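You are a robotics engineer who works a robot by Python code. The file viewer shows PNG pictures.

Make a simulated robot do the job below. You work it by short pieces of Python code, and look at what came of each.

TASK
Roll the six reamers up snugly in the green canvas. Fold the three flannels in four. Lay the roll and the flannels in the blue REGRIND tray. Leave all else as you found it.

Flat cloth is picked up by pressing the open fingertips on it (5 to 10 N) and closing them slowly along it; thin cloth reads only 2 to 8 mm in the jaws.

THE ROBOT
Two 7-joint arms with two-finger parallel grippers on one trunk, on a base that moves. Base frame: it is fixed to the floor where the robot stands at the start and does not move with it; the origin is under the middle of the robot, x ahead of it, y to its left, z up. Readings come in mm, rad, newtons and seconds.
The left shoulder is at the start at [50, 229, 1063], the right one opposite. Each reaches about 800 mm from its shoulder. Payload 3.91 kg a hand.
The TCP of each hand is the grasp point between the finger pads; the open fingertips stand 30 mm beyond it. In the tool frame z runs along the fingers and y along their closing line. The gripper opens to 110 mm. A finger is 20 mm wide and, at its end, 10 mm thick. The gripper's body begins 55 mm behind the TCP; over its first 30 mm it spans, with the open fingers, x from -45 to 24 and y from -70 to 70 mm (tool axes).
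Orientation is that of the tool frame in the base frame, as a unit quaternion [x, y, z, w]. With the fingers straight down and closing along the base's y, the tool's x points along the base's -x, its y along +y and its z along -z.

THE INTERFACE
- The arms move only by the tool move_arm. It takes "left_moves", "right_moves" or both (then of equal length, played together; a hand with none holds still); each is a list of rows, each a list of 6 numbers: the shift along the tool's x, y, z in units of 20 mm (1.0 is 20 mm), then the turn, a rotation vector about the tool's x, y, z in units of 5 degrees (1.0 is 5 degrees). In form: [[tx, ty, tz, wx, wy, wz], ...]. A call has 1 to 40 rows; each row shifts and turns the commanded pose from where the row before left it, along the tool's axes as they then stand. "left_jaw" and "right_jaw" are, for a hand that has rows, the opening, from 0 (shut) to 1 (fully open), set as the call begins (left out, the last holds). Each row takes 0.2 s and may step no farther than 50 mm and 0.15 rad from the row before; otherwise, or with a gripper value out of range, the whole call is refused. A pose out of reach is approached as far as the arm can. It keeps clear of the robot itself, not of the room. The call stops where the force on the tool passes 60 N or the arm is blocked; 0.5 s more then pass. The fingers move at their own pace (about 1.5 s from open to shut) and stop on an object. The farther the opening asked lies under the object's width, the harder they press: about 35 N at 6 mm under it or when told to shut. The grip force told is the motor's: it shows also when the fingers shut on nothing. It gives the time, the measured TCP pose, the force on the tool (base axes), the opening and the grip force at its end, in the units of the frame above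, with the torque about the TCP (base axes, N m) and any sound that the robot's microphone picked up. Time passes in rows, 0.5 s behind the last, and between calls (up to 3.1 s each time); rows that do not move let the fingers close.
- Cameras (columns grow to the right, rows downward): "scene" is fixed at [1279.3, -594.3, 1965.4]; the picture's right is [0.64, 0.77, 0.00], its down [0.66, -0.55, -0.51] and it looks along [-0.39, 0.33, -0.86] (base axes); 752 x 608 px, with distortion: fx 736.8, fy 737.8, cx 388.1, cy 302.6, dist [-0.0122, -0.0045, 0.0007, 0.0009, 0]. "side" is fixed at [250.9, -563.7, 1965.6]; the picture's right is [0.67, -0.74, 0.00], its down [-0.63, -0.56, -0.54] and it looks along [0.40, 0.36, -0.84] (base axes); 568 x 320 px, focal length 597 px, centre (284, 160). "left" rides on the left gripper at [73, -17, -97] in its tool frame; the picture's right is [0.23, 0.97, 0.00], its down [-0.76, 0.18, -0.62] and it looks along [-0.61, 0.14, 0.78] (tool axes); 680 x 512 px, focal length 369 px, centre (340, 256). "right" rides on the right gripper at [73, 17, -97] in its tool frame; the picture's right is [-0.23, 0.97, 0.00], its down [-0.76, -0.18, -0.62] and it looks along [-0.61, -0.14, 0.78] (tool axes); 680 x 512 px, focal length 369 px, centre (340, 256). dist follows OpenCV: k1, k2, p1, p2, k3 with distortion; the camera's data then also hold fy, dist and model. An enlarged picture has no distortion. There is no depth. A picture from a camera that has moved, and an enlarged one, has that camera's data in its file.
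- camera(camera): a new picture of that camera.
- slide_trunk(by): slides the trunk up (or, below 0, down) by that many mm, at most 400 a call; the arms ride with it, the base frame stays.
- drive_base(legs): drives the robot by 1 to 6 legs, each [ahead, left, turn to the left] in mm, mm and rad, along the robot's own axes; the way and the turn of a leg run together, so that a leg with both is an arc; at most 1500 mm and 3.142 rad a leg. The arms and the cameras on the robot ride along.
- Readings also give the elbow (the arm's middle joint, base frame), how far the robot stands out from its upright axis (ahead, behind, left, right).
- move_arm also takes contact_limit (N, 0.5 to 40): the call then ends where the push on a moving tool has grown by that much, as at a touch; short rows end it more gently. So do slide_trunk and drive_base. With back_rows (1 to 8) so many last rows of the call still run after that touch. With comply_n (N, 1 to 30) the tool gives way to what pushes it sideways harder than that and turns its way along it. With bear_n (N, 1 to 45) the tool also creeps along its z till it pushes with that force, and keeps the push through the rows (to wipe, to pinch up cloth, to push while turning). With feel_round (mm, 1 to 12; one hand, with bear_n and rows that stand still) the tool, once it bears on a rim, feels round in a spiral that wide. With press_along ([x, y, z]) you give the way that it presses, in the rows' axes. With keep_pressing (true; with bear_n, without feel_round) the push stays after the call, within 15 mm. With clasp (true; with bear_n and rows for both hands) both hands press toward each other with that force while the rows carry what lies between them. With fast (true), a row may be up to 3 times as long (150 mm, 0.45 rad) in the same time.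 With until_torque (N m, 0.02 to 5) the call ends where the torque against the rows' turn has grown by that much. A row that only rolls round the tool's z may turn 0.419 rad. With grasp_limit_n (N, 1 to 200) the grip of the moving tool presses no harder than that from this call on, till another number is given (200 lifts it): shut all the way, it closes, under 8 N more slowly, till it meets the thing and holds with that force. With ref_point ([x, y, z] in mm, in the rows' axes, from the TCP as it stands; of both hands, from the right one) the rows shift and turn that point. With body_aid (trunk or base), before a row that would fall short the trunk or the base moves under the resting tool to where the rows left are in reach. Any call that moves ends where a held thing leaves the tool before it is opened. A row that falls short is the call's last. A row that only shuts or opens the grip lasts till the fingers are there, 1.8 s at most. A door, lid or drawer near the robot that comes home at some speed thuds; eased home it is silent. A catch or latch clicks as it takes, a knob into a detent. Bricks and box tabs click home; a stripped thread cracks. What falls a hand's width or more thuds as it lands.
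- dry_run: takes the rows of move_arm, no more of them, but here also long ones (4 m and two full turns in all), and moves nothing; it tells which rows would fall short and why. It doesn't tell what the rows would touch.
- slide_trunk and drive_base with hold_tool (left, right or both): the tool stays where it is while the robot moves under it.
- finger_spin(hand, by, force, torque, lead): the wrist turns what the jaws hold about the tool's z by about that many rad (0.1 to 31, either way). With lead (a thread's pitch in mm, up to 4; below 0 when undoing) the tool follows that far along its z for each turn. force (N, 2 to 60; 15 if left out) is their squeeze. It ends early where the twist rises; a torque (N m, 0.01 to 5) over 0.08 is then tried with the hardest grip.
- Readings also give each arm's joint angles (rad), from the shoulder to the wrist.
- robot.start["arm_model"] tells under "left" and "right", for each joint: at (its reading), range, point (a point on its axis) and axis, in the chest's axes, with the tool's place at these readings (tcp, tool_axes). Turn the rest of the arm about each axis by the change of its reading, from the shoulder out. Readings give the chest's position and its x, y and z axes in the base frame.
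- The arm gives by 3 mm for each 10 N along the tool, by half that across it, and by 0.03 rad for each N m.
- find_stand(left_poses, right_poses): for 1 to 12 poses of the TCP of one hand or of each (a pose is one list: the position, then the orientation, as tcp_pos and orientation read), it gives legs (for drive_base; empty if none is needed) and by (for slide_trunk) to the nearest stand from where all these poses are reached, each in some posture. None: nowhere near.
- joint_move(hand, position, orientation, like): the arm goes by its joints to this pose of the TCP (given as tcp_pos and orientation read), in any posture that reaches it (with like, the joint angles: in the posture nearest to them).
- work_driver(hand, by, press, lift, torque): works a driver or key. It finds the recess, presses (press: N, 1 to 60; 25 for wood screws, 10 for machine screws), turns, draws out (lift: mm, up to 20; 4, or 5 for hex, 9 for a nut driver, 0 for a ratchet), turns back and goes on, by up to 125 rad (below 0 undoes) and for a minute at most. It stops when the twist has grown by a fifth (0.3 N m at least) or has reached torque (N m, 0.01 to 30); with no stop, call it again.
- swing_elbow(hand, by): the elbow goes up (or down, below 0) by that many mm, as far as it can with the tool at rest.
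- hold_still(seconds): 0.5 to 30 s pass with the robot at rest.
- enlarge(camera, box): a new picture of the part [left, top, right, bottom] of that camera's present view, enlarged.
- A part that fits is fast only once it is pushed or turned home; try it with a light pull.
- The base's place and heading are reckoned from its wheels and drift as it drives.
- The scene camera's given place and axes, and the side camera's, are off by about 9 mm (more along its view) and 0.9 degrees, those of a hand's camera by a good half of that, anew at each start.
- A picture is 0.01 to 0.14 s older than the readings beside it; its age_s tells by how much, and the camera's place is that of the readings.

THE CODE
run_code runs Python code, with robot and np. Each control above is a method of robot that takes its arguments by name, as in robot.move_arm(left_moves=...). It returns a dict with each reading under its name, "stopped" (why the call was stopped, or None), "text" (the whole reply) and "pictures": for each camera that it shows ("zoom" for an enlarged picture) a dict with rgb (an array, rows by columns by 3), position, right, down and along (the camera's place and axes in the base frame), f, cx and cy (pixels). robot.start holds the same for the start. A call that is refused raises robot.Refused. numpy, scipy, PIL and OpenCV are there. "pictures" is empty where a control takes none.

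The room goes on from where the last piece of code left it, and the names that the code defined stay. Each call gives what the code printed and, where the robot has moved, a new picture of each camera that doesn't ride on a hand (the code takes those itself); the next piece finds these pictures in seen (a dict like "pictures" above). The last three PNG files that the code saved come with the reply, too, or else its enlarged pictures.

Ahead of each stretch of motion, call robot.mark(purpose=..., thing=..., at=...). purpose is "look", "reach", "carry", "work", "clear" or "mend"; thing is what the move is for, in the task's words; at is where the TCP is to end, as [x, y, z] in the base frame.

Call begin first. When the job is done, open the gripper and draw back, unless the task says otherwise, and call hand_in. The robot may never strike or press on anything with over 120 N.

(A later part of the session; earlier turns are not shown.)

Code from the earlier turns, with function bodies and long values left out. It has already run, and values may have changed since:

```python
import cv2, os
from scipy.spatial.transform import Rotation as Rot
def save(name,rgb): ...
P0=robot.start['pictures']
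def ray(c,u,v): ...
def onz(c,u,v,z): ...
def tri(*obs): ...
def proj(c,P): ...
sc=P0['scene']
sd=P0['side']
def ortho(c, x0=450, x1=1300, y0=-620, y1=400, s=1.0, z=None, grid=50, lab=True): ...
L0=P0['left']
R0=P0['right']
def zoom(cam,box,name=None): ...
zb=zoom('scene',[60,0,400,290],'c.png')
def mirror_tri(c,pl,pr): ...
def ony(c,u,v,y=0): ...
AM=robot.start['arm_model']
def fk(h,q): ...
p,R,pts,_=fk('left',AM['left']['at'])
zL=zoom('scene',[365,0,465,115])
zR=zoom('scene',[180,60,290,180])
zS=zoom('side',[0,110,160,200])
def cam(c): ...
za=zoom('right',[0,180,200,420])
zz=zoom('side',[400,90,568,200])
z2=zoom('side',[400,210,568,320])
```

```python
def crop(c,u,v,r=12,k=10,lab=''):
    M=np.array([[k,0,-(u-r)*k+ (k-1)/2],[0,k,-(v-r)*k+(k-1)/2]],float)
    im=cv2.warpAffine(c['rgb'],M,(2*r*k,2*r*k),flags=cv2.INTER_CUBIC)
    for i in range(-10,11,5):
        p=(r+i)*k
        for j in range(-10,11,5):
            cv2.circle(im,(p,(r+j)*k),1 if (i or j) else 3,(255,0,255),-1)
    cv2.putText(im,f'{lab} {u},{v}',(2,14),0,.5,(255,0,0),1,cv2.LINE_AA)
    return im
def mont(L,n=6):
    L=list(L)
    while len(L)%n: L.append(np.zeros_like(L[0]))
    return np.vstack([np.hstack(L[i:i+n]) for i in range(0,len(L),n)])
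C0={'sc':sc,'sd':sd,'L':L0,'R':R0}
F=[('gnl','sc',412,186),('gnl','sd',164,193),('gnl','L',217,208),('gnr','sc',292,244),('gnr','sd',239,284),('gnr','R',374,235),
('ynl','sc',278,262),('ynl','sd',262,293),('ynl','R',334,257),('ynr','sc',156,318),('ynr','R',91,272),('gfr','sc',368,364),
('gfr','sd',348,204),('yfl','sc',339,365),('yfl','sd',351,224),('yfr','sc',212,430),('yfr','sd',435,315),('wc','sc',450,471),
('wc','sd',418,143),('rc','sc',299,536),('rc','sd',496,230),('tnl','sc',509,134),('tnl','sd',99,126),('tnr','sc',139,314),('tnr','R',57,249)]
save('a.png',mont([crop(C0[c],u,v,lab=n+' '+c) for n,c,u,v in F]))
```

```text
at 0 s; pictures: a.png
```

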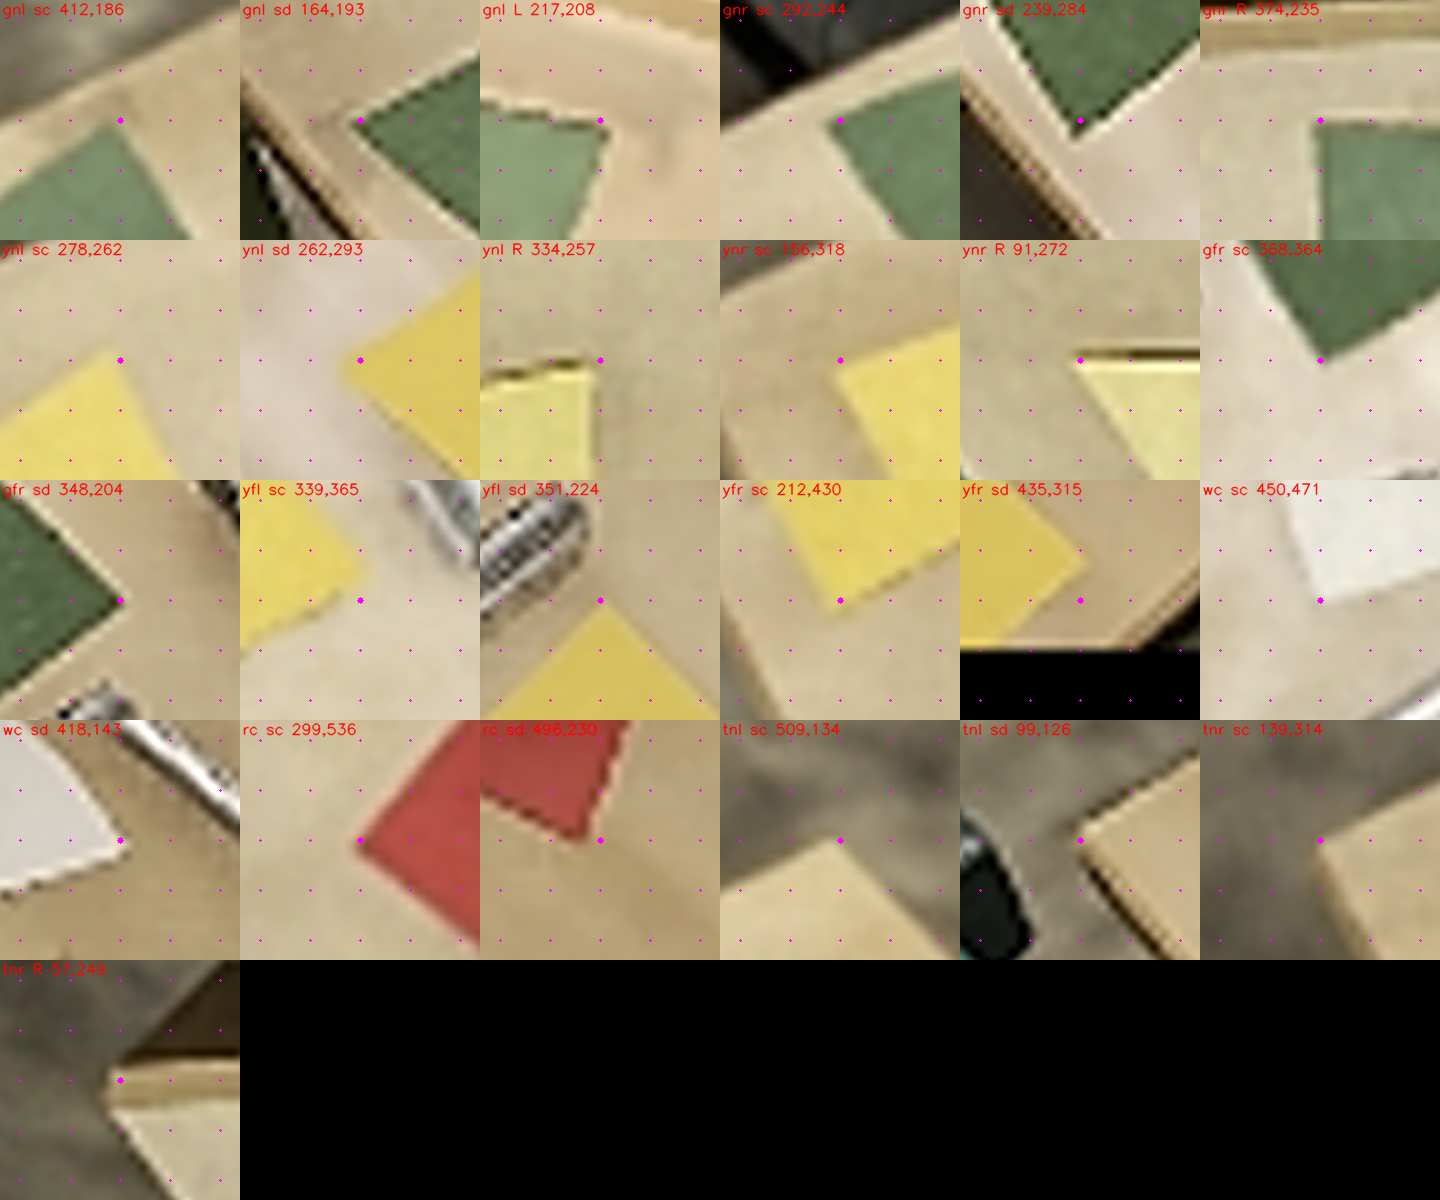

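```python
from scipy.optimize import least_squares
OBS=[('gnl','sc',411.3,185.7),('gnl','sd',163.1,193.2),('gnl','L',218.1,208.9),('gnr','sc',290.4,244.3),('gnr','sd',238.6,286),('gnr','R',373.4,235.4),
('ynl','sc',277.2,260.8),('ynl','sd',259.6,294.1),('ynl','R',333.5,257.4),('ynr','sc',155.2,319.2),('ynr','R',89.8,271.9),('gfr','sc',368.4,364.5),
('gfr','sd',348.6,204.2),('yfl','sc',340.1,362.7),('yfl','sd',351.5,223.7),('yfr','sc',211,431.9),('yfr','sd',436,311.4),('wc','sc',450.1,471.7),
('wc','sd',419,144.1),('rc','sc',298.3,536.8),('rc','sd',494.3,230.4),('tnl','sc',508.3,134.1),('tnl','sd',98.8,125.4)]
def pose(r,h): return np.array(r[h+'_tcp_pos'],float),Rot.from_quat(r[h+'_orientation']).as_matrix()
def adj(c,d):
    c=dict(c);Q=Rot.from_rotvec(d[3:6]).as_matrix()
    c['position']=np.array(c['position'])+d[:3]
    for k in('right','down','along'): c[k]=Q@np.array(c[k])
    return c
def fingers(p,R,w):
    out=[]
    for s in(-1,1):
        V=np.array([[x,s*(w/2+y),z] for z in(30,0) for x,y in((-10,0),(10,0),(10,10),(-10,10))])
        out.append(p+V@R.T)
    return out
def drawf(c,p,R,w,k=1,col=(255,0,0)):
    im=cv2.resize(c['rgb'],None,fx=k,fy=k,interpolation=cv2.INTER_CUBIC)
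    for V in fingers(p,R,w):
        uv=(proj(c,V)*k-.5)
        for a,b in[(0,1),(1,2),(2,3),(3,0),(0,4),(1,5),(2,6),(3,7)]:
            cv2.line(im,tuple((uv[a]*8).astype(int)),tuple((uv[b]*8).astype(int)),col,1,cv2.LINE_AA,3)
    return im
pL,RL=pose(robot.start,'left');pR,RR=pose(robot.start,'right')
a=drawf(L0,pL,RL,110,2)[200:800];b=drawf(R0,pR,RR,110,2)[200:800]
save('a.png',(255*(np.vstack([a,b])/255.)**.6))
save('b.png',np.vstack([np.hstack([drawf(zL,pL,RL,110),drawf(zR,pR,RR,110)]),np.hstack([drawf(zS,pL,RL,110,2),np.zeros((640,1504-1136,3))])]))
```

```text
at 0 s; pictures: a.png, b.png
```

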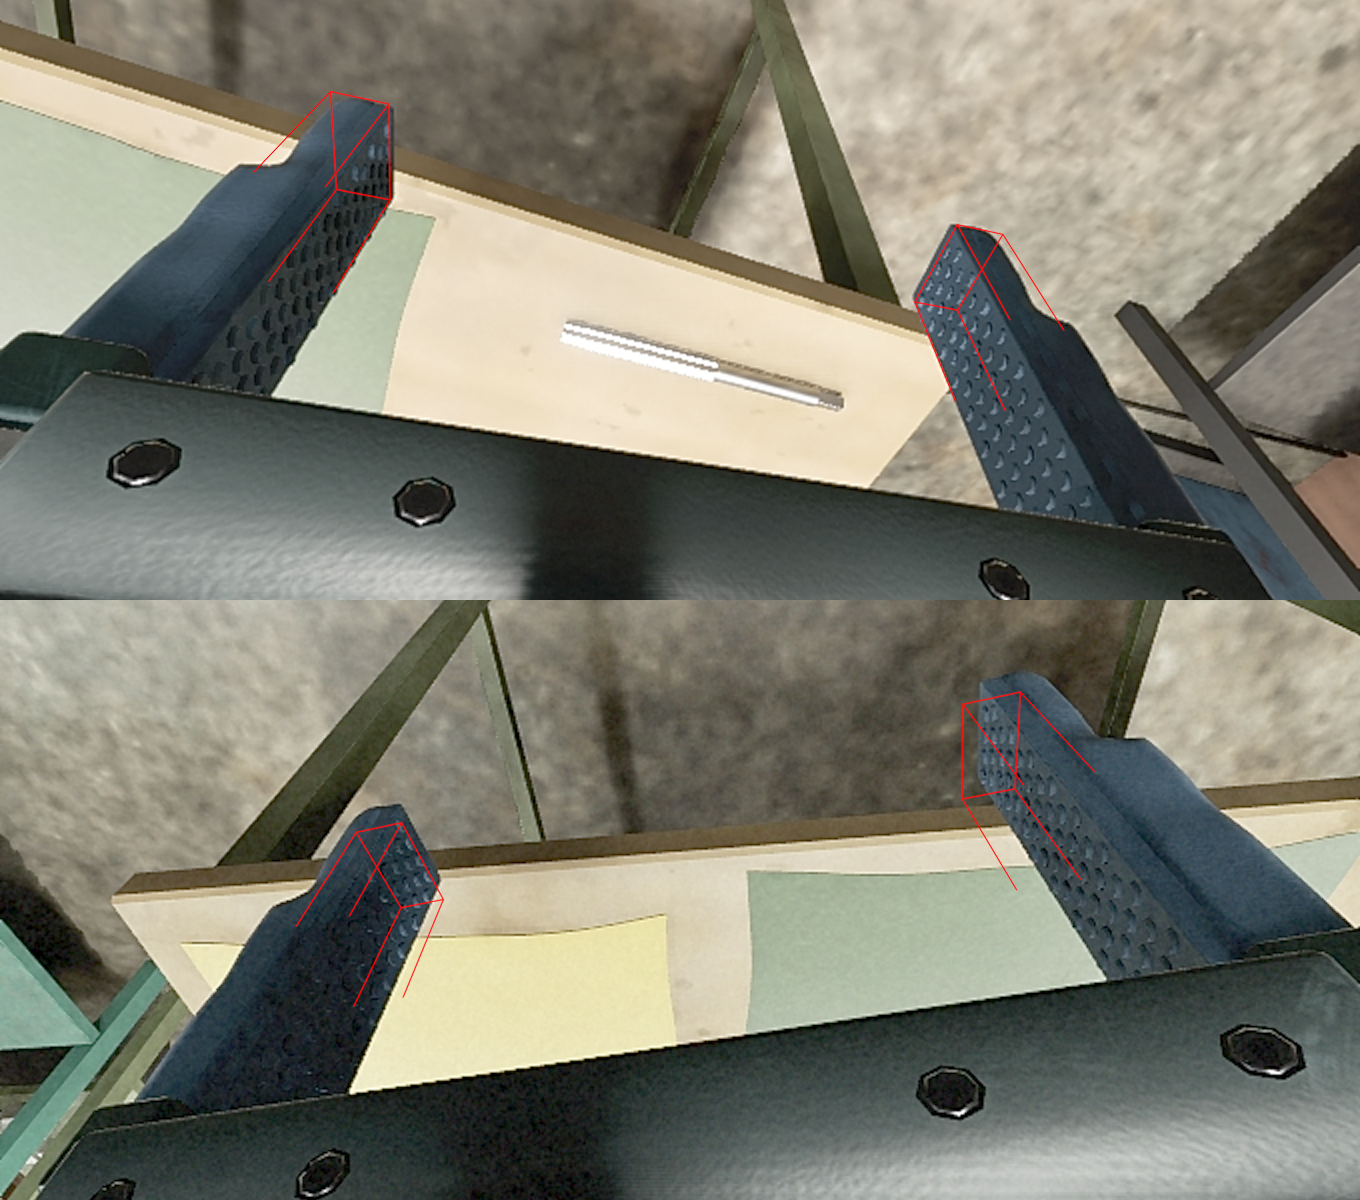

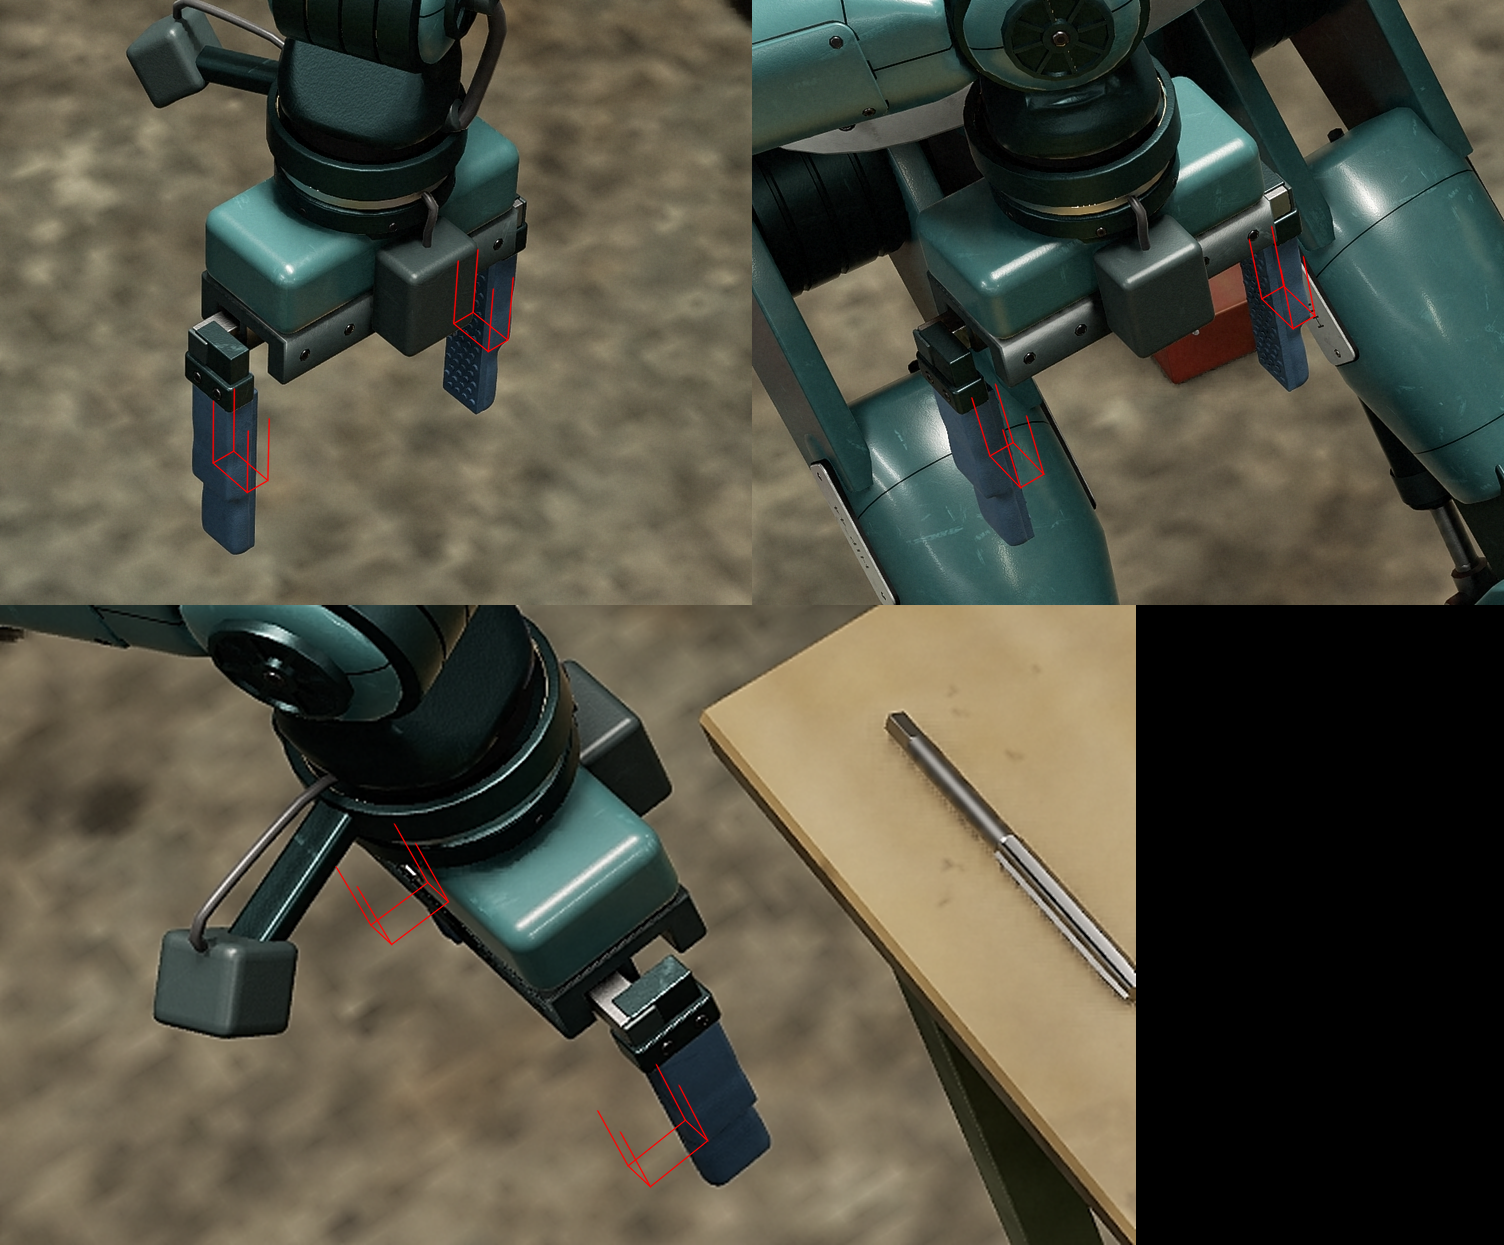

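```python
def nat(z,c,u,v):
    # zoom pixel -> undistorted ray angles
    return ((u-z['cx'])/z['f'],(v-z['cy'])/z['f'])
def nrm(c,u,v):
    o,d=ray(c,u,v);return ((d@c['right'])/(d@c['along']),(d@c['down'])/(d@c['along']))
def pn(c,P):
    D=P-c['position'];return np.array([D@c['right'],D@c['down']])/(D@c['along'])
FO=[('sc','l',(-10,-65,30),nat(zL,0,236,556)),('sc','l',(-10,55,30),nat(zL,0,476,414)),('sc','l',(10,55,30),nat(zL,0,443,388)),
('sc','r',(-10,-65,30),nat(zR,0,260,548)),('sc','r',(-10,55,30),nat(zR,0,538,391)),
('sd','l',(10,-65,30),nat(zS,0,357.5,292)),('sd','l',(-10,-65,30),nat(zS,0,387,270))]
HO=[('L',(10,-55,30),394/2,305/2),('L',(-10,-55,30),394/2,401/2),('L',(10,55,30),953/2,425/2),('L',(-10,55,30),913/2,498/2),
('R',(10,-55,30),400/2,403/2),('R',(-10,-55,30),440/2,480/2),('R',(10,55,30),980/2,282/2),('R',(-10,55,30),980/2,378/2)]
names=sorted({o[0] for o in OBS})
def res(x,verbose=False):
    D={k:x[6*i:6*i+6] for i,k in enumerate(['sc','sd','L','R'])}
    e={'l':x[24:27],'r':x[27:30]};z=x[30];pts={n:np.r_[x[31+2*i:33+2*i],z+(0 if n=='tnl' else 2)] for i,n in enumerate(names)}
    C={k:adj(C0[k],D[k]) for k in D};r=[]
    for k,h in(('L','l'),('R','r')): C[k]['position']=C[k]['position']+e[h]
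    for n,c,u,v in OBS: r+=list((pn(C[c],pts[n])-nrm(C0[c],u,v))*C0[c]['f']/(0.6 if c in('sc','sd') else 1.5))
    H={'l':(pL+e['l'],RL),'r':(pR+e['r'],RR)}
    for c,h,t,o in FO: r+=list((pn(C[c],H[h][0]+H[h][1]@np.array(t))-o)*C0[c]['f']/.6)
    for c,t,u,v in HO:
        h=c.lower();r+=list((pn(C[c],H[h][0]+H[h][1]@np.array(t))-nrm(C0[c],u,v))*369/1.5)
    if verbose: print(np.array(r))
    for k in D:
        s=1 if k in('sc','sd') else .55
        r+=list(D[k][:3]/(8*s))+list(D[k][3:]/np.radians(.7*s))
    r+=list(x[24:30]/2.5)
    return np.array(r)
x0=np.zeros(31+2*len(names));x0[30]=775
for i,n in enumerate(names):
    o=[o for o in OBS if o[0]==n][0];x0[31+2*i:33+2*i]=onz(C0[o[1]],o[2],o[3],775)[:2]
so=least_squares(res,x0,x_scale='jac');x=so.x;res(x,True)
cov=np.linalg.inv(so.jac.T@so.jac)
for i,k in enumerate(['sc','sd','L','R']): print(k,x[6*i:6*i+3],np.degrees(x[6*i+3:6*i+6]).round(2).tolist())
print('hands',x[24:30],'z',x[30],np.sqrt(cov[30,30]))
PT={n:x[31+2*i:33+2*i].copy() for i,n in enumerate(names)};print(PT)
XB=x.copy()
```

```text
[ 0.5  0.3 -0.2  0.6 -0.   0.1 -0.2 -0.3  0.1 -0.2 -0.1  0.2 -0.1  0.5
 -0.5 -0.5 -0.4 -0.3  0.4  0.2 -0.4 -0.2  0.  -0.3  0.4 -0.   0.7 -0.2
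  0.4  0.9 -0.1 -0.3  0.3 -0.2 -0.1  0.2 -0.3 -0.  -0.2  0.  -0.1 -0.2
 -0.  -0.3  0.2  0.  -0.2 -0.3  0.3  0.8 -0.1  0.1  0.1 -0.1 -1.1 -0.1
  0.   0.  -0.4 -0.3 -0.1  0.2  0.1 -0.4  0.2 -0.4 -0.2  0.7 -0.  -0.1
  1.   1.   0.1 -0.9 -0.6  0.5]
sc [-6.9  4.5  0.9] [0.77, 0.19, 0.22]
sd [-1.4  4.5  6.5] [0.12, 0.23, 0.68]
L [-1.  -0.3  1.8] [0.06, -0.03, -0.05]
R [ 5.1 -1.3 -1.5] [-0.42, 0.06, -0.06]
hands [-0.7 -1.1  1.   1.5  0.2 -1.7] z 796.9438460380279 2.2436806312638
{'gfr': array([ 805.6, -235.4]), 'gnl': array([543.9,  89.5]), 'gnr': array([ 505.7, -189.4]), 'rc': array([ 968.7, -507.4]), 'tnl': array([564.4, 348.3]), 'wc': array([1042. , -255.2]), 'yfl': array([ 771.6, -271.4]), 'yfr': array([ 735.9, -518.3]), 'ynl': array([ 522.3, -232.4]), 'ynr': array([ 486.8, -479. ])}
at 0 s; pictures: none, as the robot has not moved
```

```python
ZT=797.
DC={'scene':XB[0:6],'side':XB[6:12]}
DH={'left':(RL.T@XB[12:15],RL.T@XB[15:18]),'right':(RR.T@XB[18:21],RR.T@XB[21:24])}
def fix(c,name):
    c=adj(c,DC[name]);return c
scc=fix(sc,'scene');sdc=fix(sd,'side')
tnl=onz(scc,508.3,134.1,ZT);tnr=onz(scc,138.6,314.5,ZT);tfr=onz(sdc,567.5,199,ZT)
d=tnl-tnr;TA=np.arctan2(-d[0],d[1]);print(tnl,tnr,tfr,np.linalg.norm(d),np.degrees(TA))
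RT=Rot.from_euler('z',TA).as_matrix();OT=np.r_[tnl[:2],0]
def w2t(p): return (np.asarray(p,float)-OT)@RT
def t2w(p): return np.asarray(p,float)@RT.T+OT
def camT(c):
    c=dict(c);c['position']=w2t(c['position'])
    for k in('right','down','along'): c[k]=RT.T@c[k]
    return c
def ortho(c,x0=-30,x1=730,y0=-880,y1=40,s=1.3,z=None,grid=50,al=.3):
    z=ZT if z is None else z
    H=int((x1-x0)*s);W=int((y1-y0)*s)
    X=x1-(np.arange(H)+.5)/s;Y=y1-(np.arange(W)+.5)/s
    XX,YY=np.meshgrid(X,Y,indexing='ij')
    P=np.stack([XX,YY,np.full_like(XX,z)],-1)
    uv=(proj(c,P)-.5).astype(np.float32)
    uv[((P-c['position'])@c['along'])<=0]=-99
    im=cv2.remap(c['rgb'],uv[...,0],uv[...,1],cv2.INTER_CUBIC)
    if grid:
        ov=im.copy()
        for x in range(int(np.ceil(x0/grid))*grid,int(x1)+1,grid):
            r=int((x1-x)*s);cv2.line(ov,(0,r),(W,r),(255,255,255) if x%100 else (0,255,255),1)
        for y in range(int(np.ceil(y0/grid))*grid,int(y1)+1,grid):
            r=int((y1-y)*s);cv2.line(ov,(r,0),(r,H),(255,255,255) if y%100 else (0,255,255),1)
        im=cv2.addWeighted(ov,al,im,1-al,0)
        st=grid if grid*s>=45 else 2*grid
        for x in range(int(np.ceil(x0/st))*st,int(x1)+1,st):
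            cv2.putText(im,str(x),(2,int((x1-x)*s)-2),0,.42,(255,0,255),1,cv2.LINE_AA)
        for y in range(int(np.ceil(y0/st))*st,int(y1)+1,st):
            cv2.putText(im,str(y),(int((y1-y)*s)+2,12),0,.42,(255,0,255),1,cv2.LINE_AA)
    return im
def look(name,u0,u1,v0,v1,z0=None,z1=None):
    # enlarged, corrected picture (table axes) of a box on the table
    c=camT(fix(P0[name],name));z0=ZT if z0 is None else z0;z1=z0+40 if z1 is None else z1
    uv=proj(c,np.array([[a,b,z] for a in(u0,u1) for b in(v0,v1) for z in(z0,z1)]))
    H,W=c['rgb'].shape[:2];lo=np.clip(uv.min(0),0,[W-20,H-20]);hi=np.clip(uv.max(0),lo+20,[W,H])
    return camT(fix(zoom(name,[*lo,*hi]),name))
print(w2t(tfr),w2t([0,0,0]))
for n in PT: print(n,w2t(np.r_[PT[n],0]))
save('a.png',ortho(camT(scc)))
c1=look('scene',500,700,-700,-450);c2=look('scene',50,380,-700,-460);c3=look('scene',0,240,-280,-40)
save('b.png',np.vstack([ortho(c1,540,690,-690,-450,4,ZT+7,10),ortho(c3,0,240,-280,-40,4,ZT+7,10)]))
save('c.png',ortho(c2,80,370,-700,-460,4,ZT+7,10))
```

```text
[564.8 347.9 797. ] [ 456.9 -497.5  797. ] [1146.7 -586.1  797. ] 852.3064895696704 -7.275660447034401
[ 695.5 -852.8  797. ] [-516.2 -416.6    0. ]
gfr [ 312.7 -548.2    0. ]
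gnl [  12. -259.    0.]
gnr [   9.4 -540.5    0. ]
rc [ 509.  -797.3    0. ]
tnl [-0.5  0.4  0. ]
wc [ 549.7 -537.8    0. ]
yfl [ 283.6 -588.2    0. ]
yfr [ 279.4 -837.6    0. ]
ynl [  31.3 -581.     0. ]
ynr [  27.3 -830.1    0. ]
at 0 s; pictures: a.png, b.png, c.png
```

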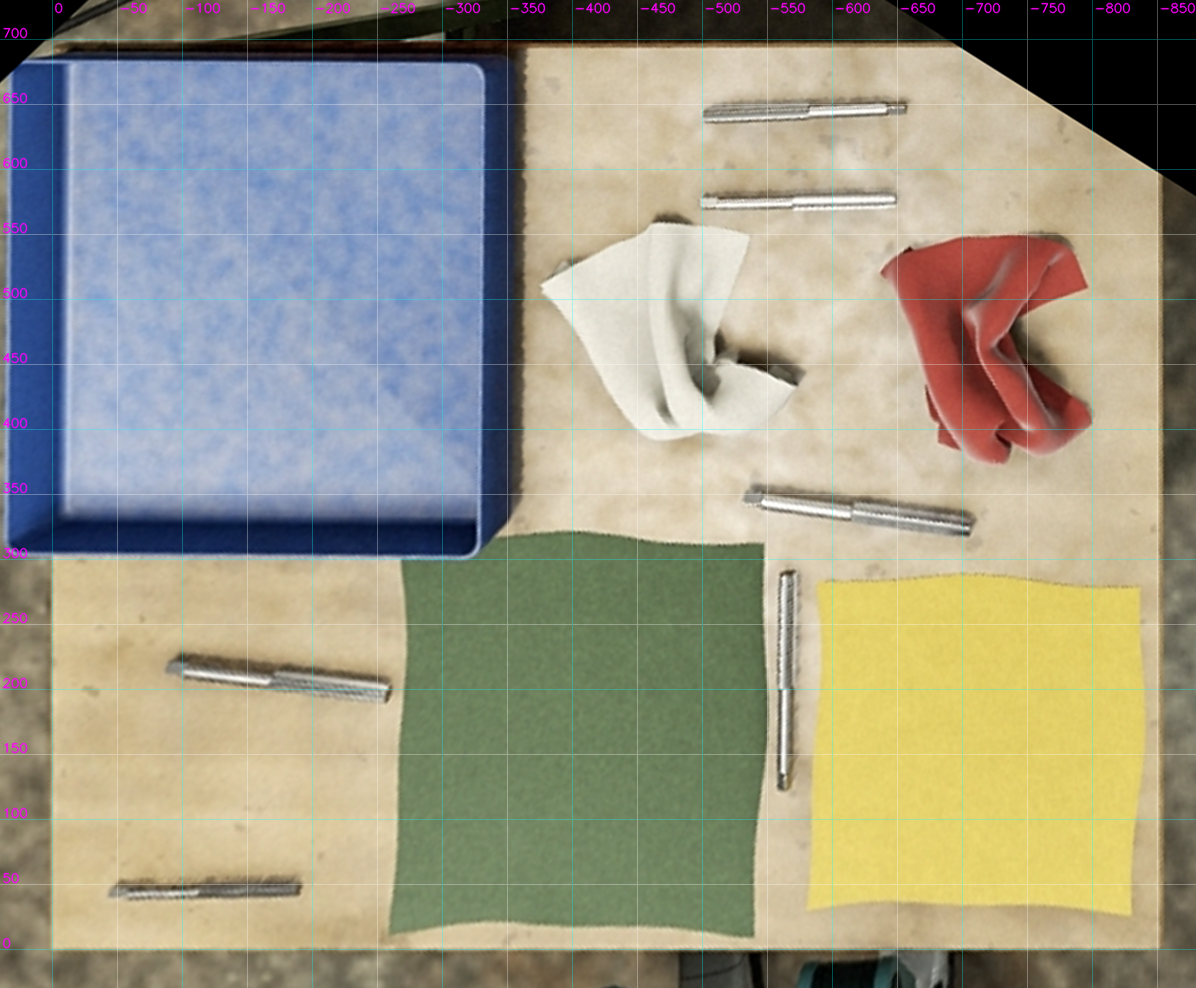

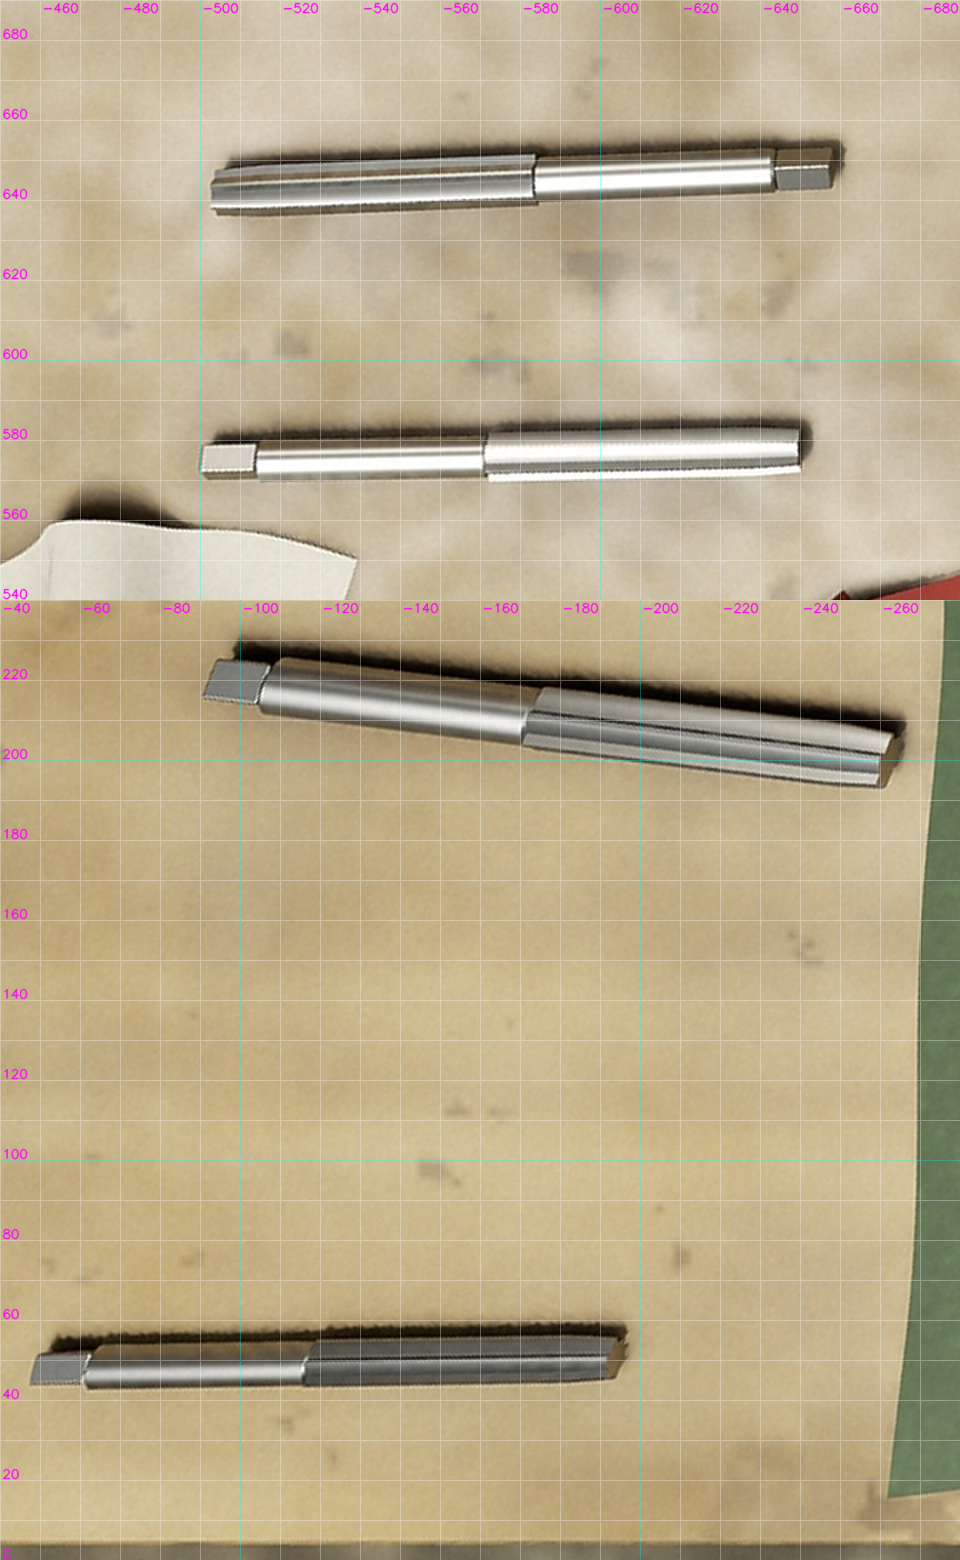

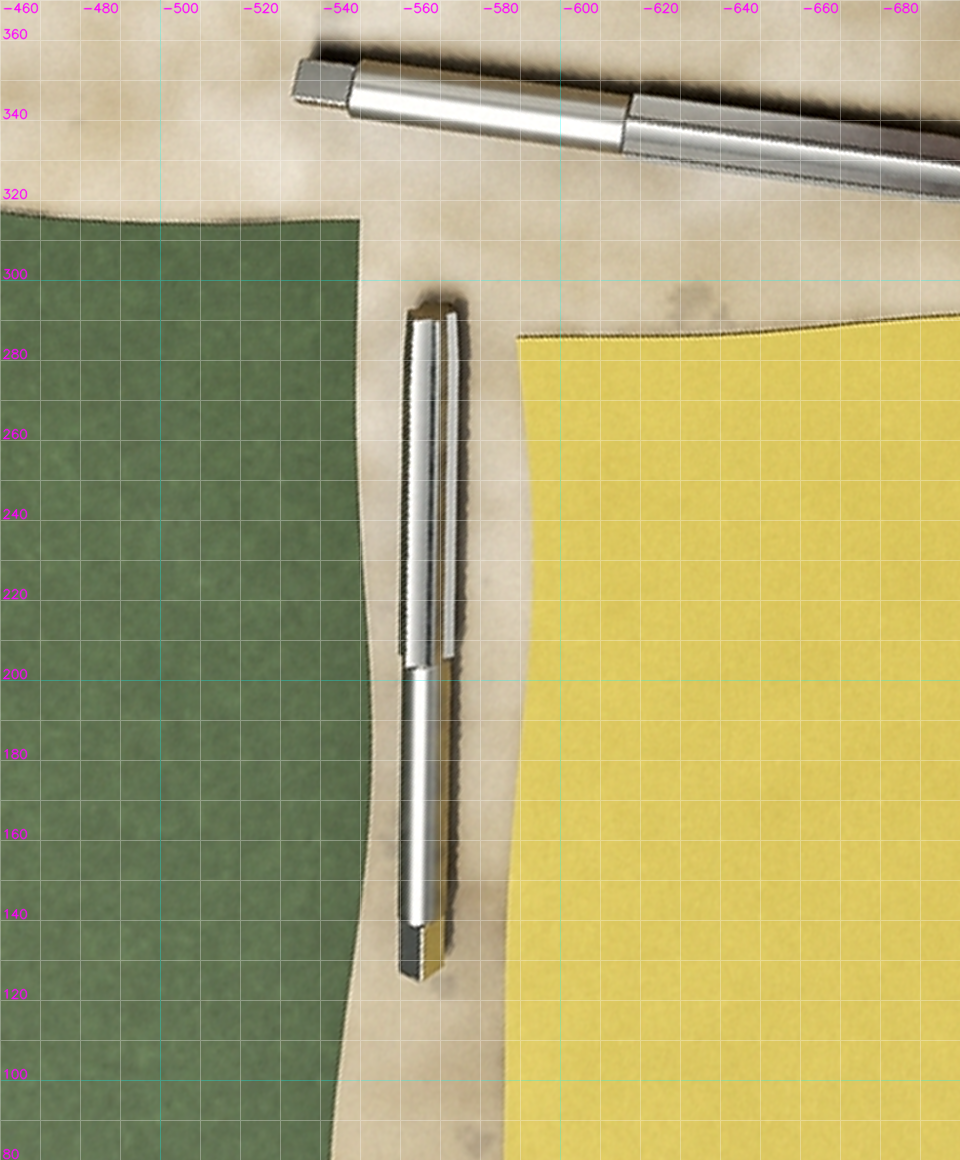

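```python
from scipy.interpolate import PchipInterpolator
ODO=np.zeros(3)   # true table xy = Rz(th)*(told table xy - pivot) + pivot + d
PIV=np.array([150.,-420.,0]);DZ={'left':0.,'right':0.};HOFF={'left':np.zeros(3),'right':np.zeros(3)}
S=dict(robot.start)
def Rz(a): return Rot.from_euler('z',a).as_matrix()
def told2T(p,R=None,h=None):
    Q=Rz(ODO[2]);q=Q@(w2t(p)-PIV)+PIV+np.r_[ODO[:2],0]+(HOFF[h] if h else 0)
    return q if R is None else (q,Q@RT.T@R)
def T2told(p,R=None,h=None):
    Q=Rz(ODO[2]);q=t2w(Q.T@(np.asarray(p,float)-(HOFF[h] if h else 0)-PIV-np.r_[ODO[:2],0])+PIV)
    return q if R is None else (q,RT@Q.T@R)
def upd(r):
    for k,v in r.items():
        if k!='pictures': S[k]=v
    return r
def baseT():
    x,y,a=S['robot x, y, heading'];p=told2T([x,y,0]);return np.array([p[0],p[1],a-TA+ODO[2]])
def legs_to(wps):
    c=baseT();L=[]
    for u,v,a in wps:
        a=np.radians(a);th=a-c[2];d=(Rz(-c[2])@np.r_[u-c[0],v-c[1],0])[:2]
        V=np.eye(2) if abs(th)<1e-6 else np.array([[np.sin(th),np.cos(th)-1],[1-np.cos(th),np.sin(th)]])/th
        d=np.linalg.solve(V,d);L.append([float(d[0]),float(d[1]),float(th)]);c=np.array([u,v,a])
    return L
def mark(purpose,thing,at): robot.mark(purpose=purpose,thing=thing,at=[float(a) for a in T2told(at)])
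def hand(h): return told2T(*pose(S,h),h)
def hcam(h,box=None):
    r=robot.camera(camera=h) if box is None else robot.enlarge(camera=h,box=box)
    c=r['pictures'][h if box is None else 'zoom'];p,R=pose(S,h)
    c=adj(c,np.r_[R@DH[h][0],R@DH[h][1]]);c['position']=told2T(c['position'],None,h)
    for k in('right','down','along'): c[k]=Rz(ODO[2])@RT.T@c[k]
    return c
def fcam(n): return camT(fix(robot.camera(camera=n)['pictures'][n],n))
print(w2t(onz(adj(R0,XB[18:24]),*proj(R0,za['position']+300*(za['along']+za['right']*(240/1.5-za['cx'])/za['f']+za['down']*(320/1.5-za['cy'])/za['f'])),0)))
L=legs_to([(-370,-880,20),(20,-1185,90),(495,-1110,90)]);print(L)
mark('reach','reamers',[685,-740,987])
r=upd(robot.drive_base(legs=L));print(r['text']);print(baseT())
```

```text
[  693.2 -1701.5     0. ]
[[34.58349206081974, -485.9587592383428, 0.2220816203409931], [-27.84637866053948, -526.5522268554063, 1.2217304763960306], [75.0000000000001, -475.0, 0.0]]
time_s: 16.5
left_tcp_pos: [599.4, -346.8, 967.2]
left_orientation: [-0.673, 0.74, -0.004, 0.002]
left_wrist_force: [0.0, 0.2, 0.0]
left_moment: [-0.03, 0.0, -0.01]
left_gripper_width: 110.1
left_grip_force: 0.0
left_joint angles: [1.784, 0.756, -1.539, 1.827, 1.775, -1.696, 1.084]
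left_elbow: [330.9, -477.6, 1113.9]
right_tcp_pos: [953.2, -448.9, 986.9]
right_orientation: [-0.676, 0.737, 0.002, 0.001]
right_wrist_force: [0.1, -0.1, 0.0]
right_moment: [0.02, 0.01, 0.01]
right_gripper_width: 110.1
right_grip_force: 0.0
right_joint angles: [1.916, 0.906, -1.573, 2.091, -1.253, 1.693, -1.944]
right_elbow: [1211.0, -598.1, 1132.9]
trunk travel left (down, up): [-283.0, 220.0]
robot x, y, heading: [733.5, -798.2, 1.483]
stands out: [480.0, 300.0, 480.0, 520.0]
chest position: [730.1, -799.5, 1063.0]
chest axes: [[0.0921, 0.9958, 0.0], [-0.9958, 0.0921, 0.0], [0.0, 0.0, 1.0]]
stops so far: 1
stopped in leg 3: the robot was blocked (the scanner: something stands in the base's way); the commanded pose is now the measured one
[  312.5 -1115.5     1.6]
at 17 s; pictures: scene, side
```

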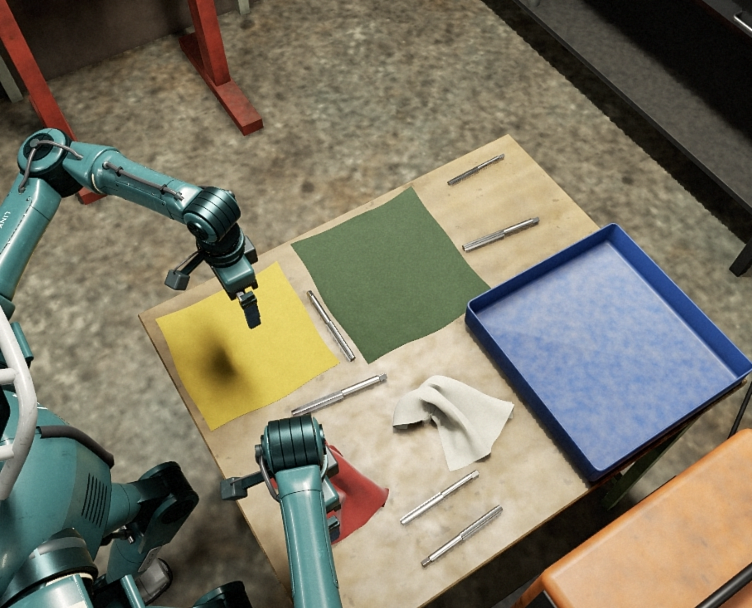

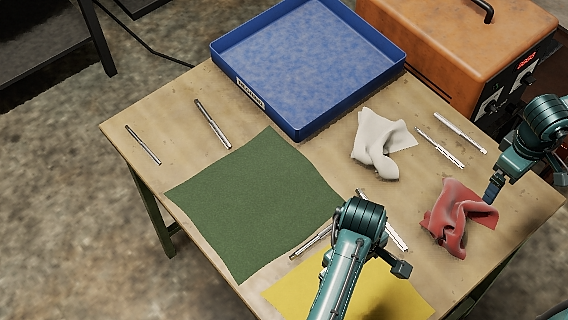

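```python
cl=hcam('left');cr=hcam('right')
save('a.png',np.hstack([cl['rgb'],cr['rgb']]))
save('b.png',np.hstack([ortho(cl,-30,730,-900,-350,1.2),ortho(cr,-30,730,-900,-350,1.2)]))
s1=fcam('scene');s2=fcam('side')
save('c.png',np.hstack([ortho(cr,-200,1600,-1700,-300,.4,0,100),ortho(s2,-200,1600,-1700,-300,.4,0,100)]))
print(hand('left'),hand('right'))
```

```text
(array([ 122.3, -684.7,  967.2]), array([[ 0., -1.,  0.],
       [-1., -0., -0.],
       [ 0., -0., -1.]])) (array([ 486.2, -741.2,  986.9]), array([[ 0., -1., -0.],
       [-1., -0.,  0.],
       [-0.,  0., -1.]]))
at 17 s; pictures: a.png, b.png, c.png
```

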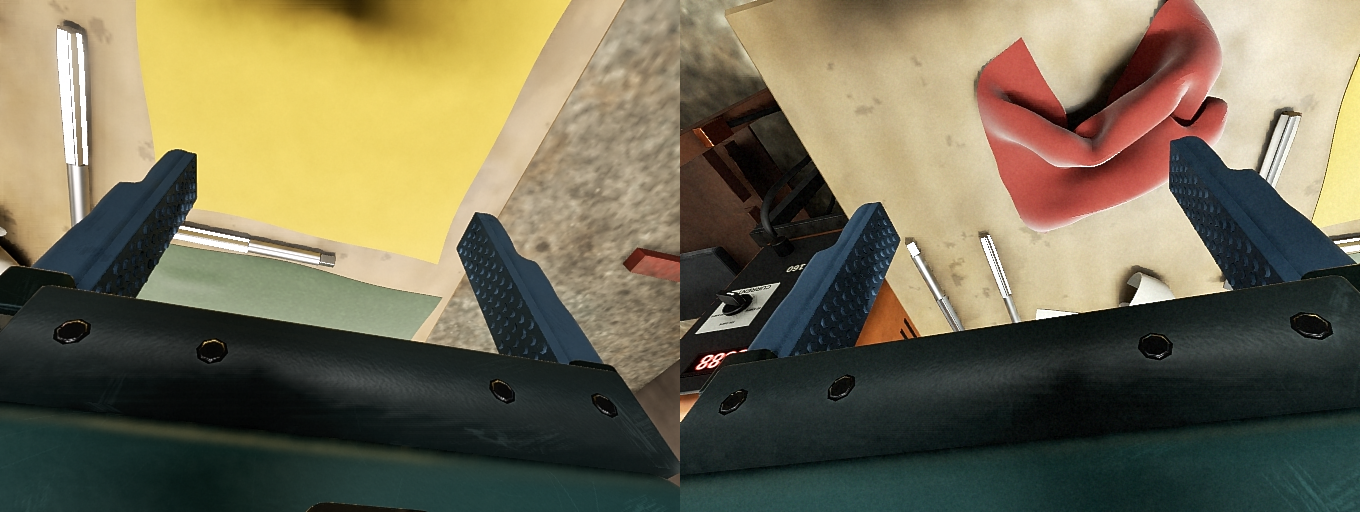

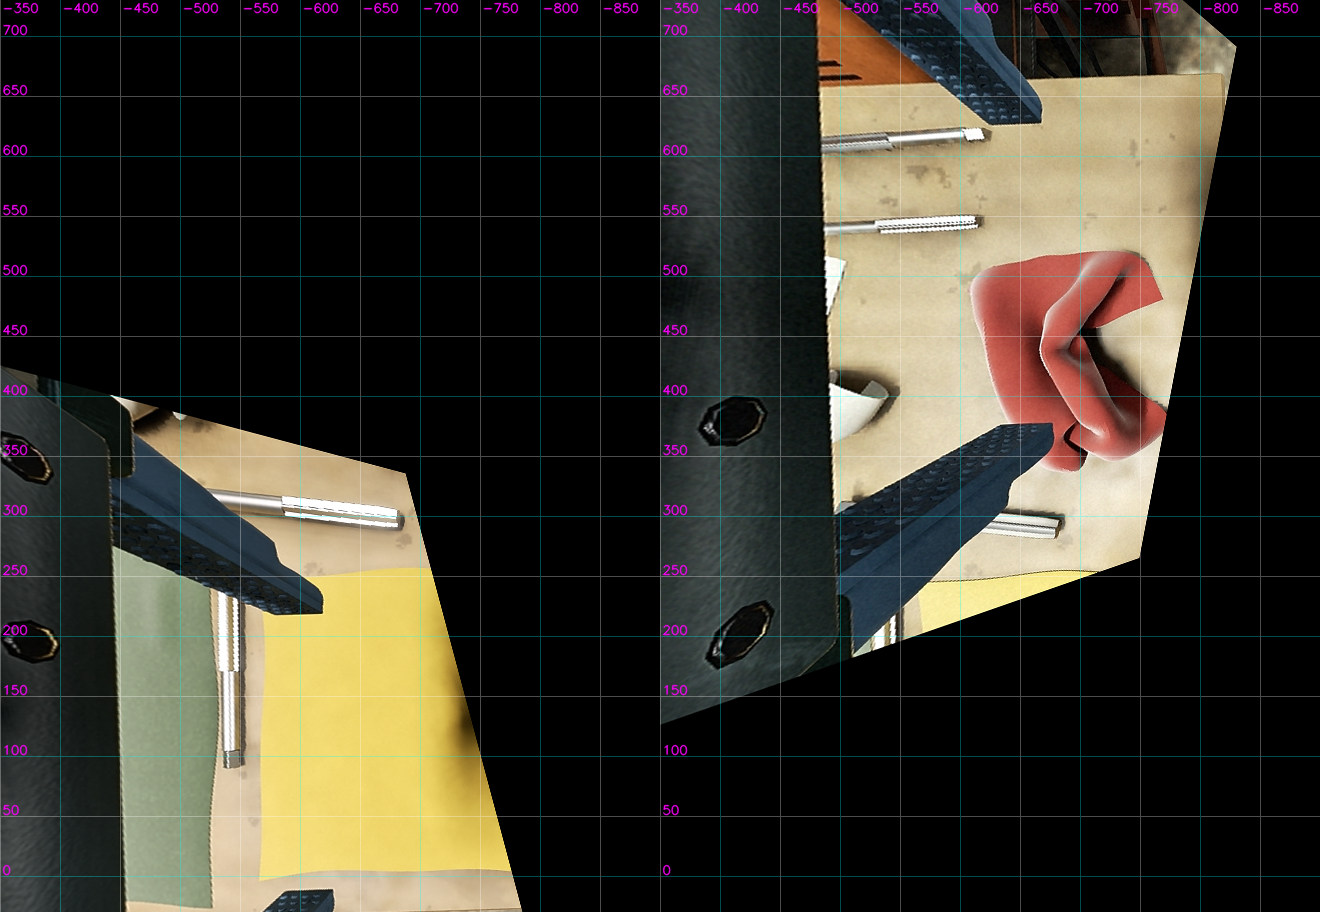

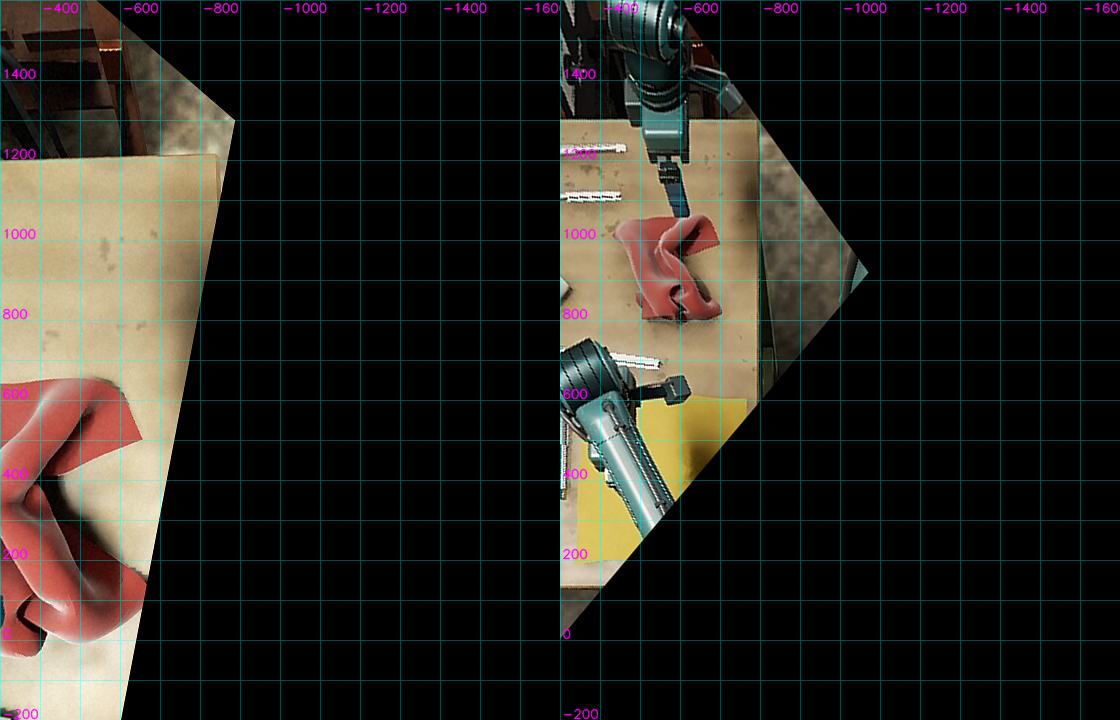

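```python
def fit_odo(pairs,apply=True):
    # pairs: (seen with present ODO, true on map)
    global ODO
    A=np.array([p[0] for p in pairs],float);B=np.array([p[1] for p in pairs],float)
    a=A-A.mean(0);b=B-B.mean(0);th=np.arctan2((a[:,0]*b[:,1]-a[:,1]*b[:,0]).sum(),(a*b).sum())
    Q=Rz(th)[:2,:2];pv=PIV[:2]
    print('res',(a@Q.T-b).round(1).tolist(),'deg',np.degrees(th))
    d=Q@(pv+ODO[:2]-A.mean(0))+B.mean(0)-pv
    if apply: ODO=np.array([d[0],d[1],ODO[2]+th])
g=lambda c,u,v,z=ZT+2:onz(c,u,v,z)[:2]
pairs=[(g(cl,439,263),(31.3,-581)),(g(cl,442,296),(9.4,-540.5)),(g(cl,334,260,ZT+7),(127,-565.5)),
 (g(cr,1022-680,37),(509,-797.3)),(g(cr,909-680,240,ZT+7),(648,-658)),(g(cr,983-680,233,ZT+6),(577.5,-650)),(g(cr,727-680,11,ZT),(695,-852))]
fit_odo(pairs);print(ODO,baseT())
def Rdown(yaw,pitch=0,roll=0):
    # fingers down; yaw(deg): 0 = neutral for a robot facing +u (tool x=-u, y=+v)
    # pitch: about closing axis, + = fingertips swing to tool -x ; roll: about tool x, + = fingertips swing to tool -y
    return Rz(np.radians(yaw))@np.diag([-1.,1,-1])@Rot.from_euler('y',-pitch,degrees=True).as_matrix()@Rot.from_euler('x',roll,degrees=True).as_matrix()
def P7(p,R,h):
    q,Q=T2told(p,R,h);return [float(a) for a in q]+[float(a) for a in Rot.from_matrix(Q).as_quat()]
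def fs(l=None,r=None):
    kw={}
    if l: kw['left_poses']=[P7(*a,'left') for a in l]
    if r: kw['right_poses']=[P7(*a,'right') for a in r]
    o=robot.find_stand(**kw);c=baseT().copy()
    if o.get('legs') is None: print(o['text']);return
    for a,b,t in o['legs']:
        c[:2]+=(Rz(c[2])@[a,b,0])[:2];c[2]+=t
    print(o['legs'],o['by'],'->',c[:2],np.degrees(c[2]))
for pit in(0,15,30):
    print(pit,Rdown(90,pit)[:,2]);fs([((576,-578,829),Rdown(90,pit))],[((645,-578,829),Rdown(90,0))]);fs([((576,-578,829),Rdown(90,pit))])
```

```text
res [[-0.0, -0.1], [2.3, -1.2], [1.2, -0.3], [-0.3, 1.3], [-0.7, -0.0], [0.1, -0.2], [-2.5, 0.6]] deg -1.7199974909260833
[ 39.3 -16.5  -0. ] [  330.8 -1136.5     1.6]
0 [ 0.  0. -1.]
[[75.0, -600.0, 0.0], [0.0, 0.0, 0.524]] 0.0 -> [  930.1 -1056. ] 120.54829243886454
[[-75.0, -75.0, 0.0], [0.0, 0.0, -1.047]] 0.0 -> [  406.5 -1210.8] 30.53662282381222
15 [ 0.   0.3 -1. ]
[[75.0, -600.0, 0.0], [0.0, 0.0, 0.524]] 0.0 -> [  930.1 -1056. ] 120.54829243886454
[[-75.0, -225.0, 0.0], [0.0, 0.0, -0.524]] 0.0 -> [  556.5 -1209.5] 60.50231550915427
30 [ 0.   0.5 -0.9]
[[75.0, -600.0, 0.0], [0.0, 0.0, 0.524]] 0.0 -> [  930.1 -1056. ] 120.54829243886454
[[-75.0, -150.0, 0.0], [0.0, 0.0, -0.524]] 0.0 -> [  481.5 -1210.2] 60.50231550915427
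at 17 s; pictures: scene, side
```

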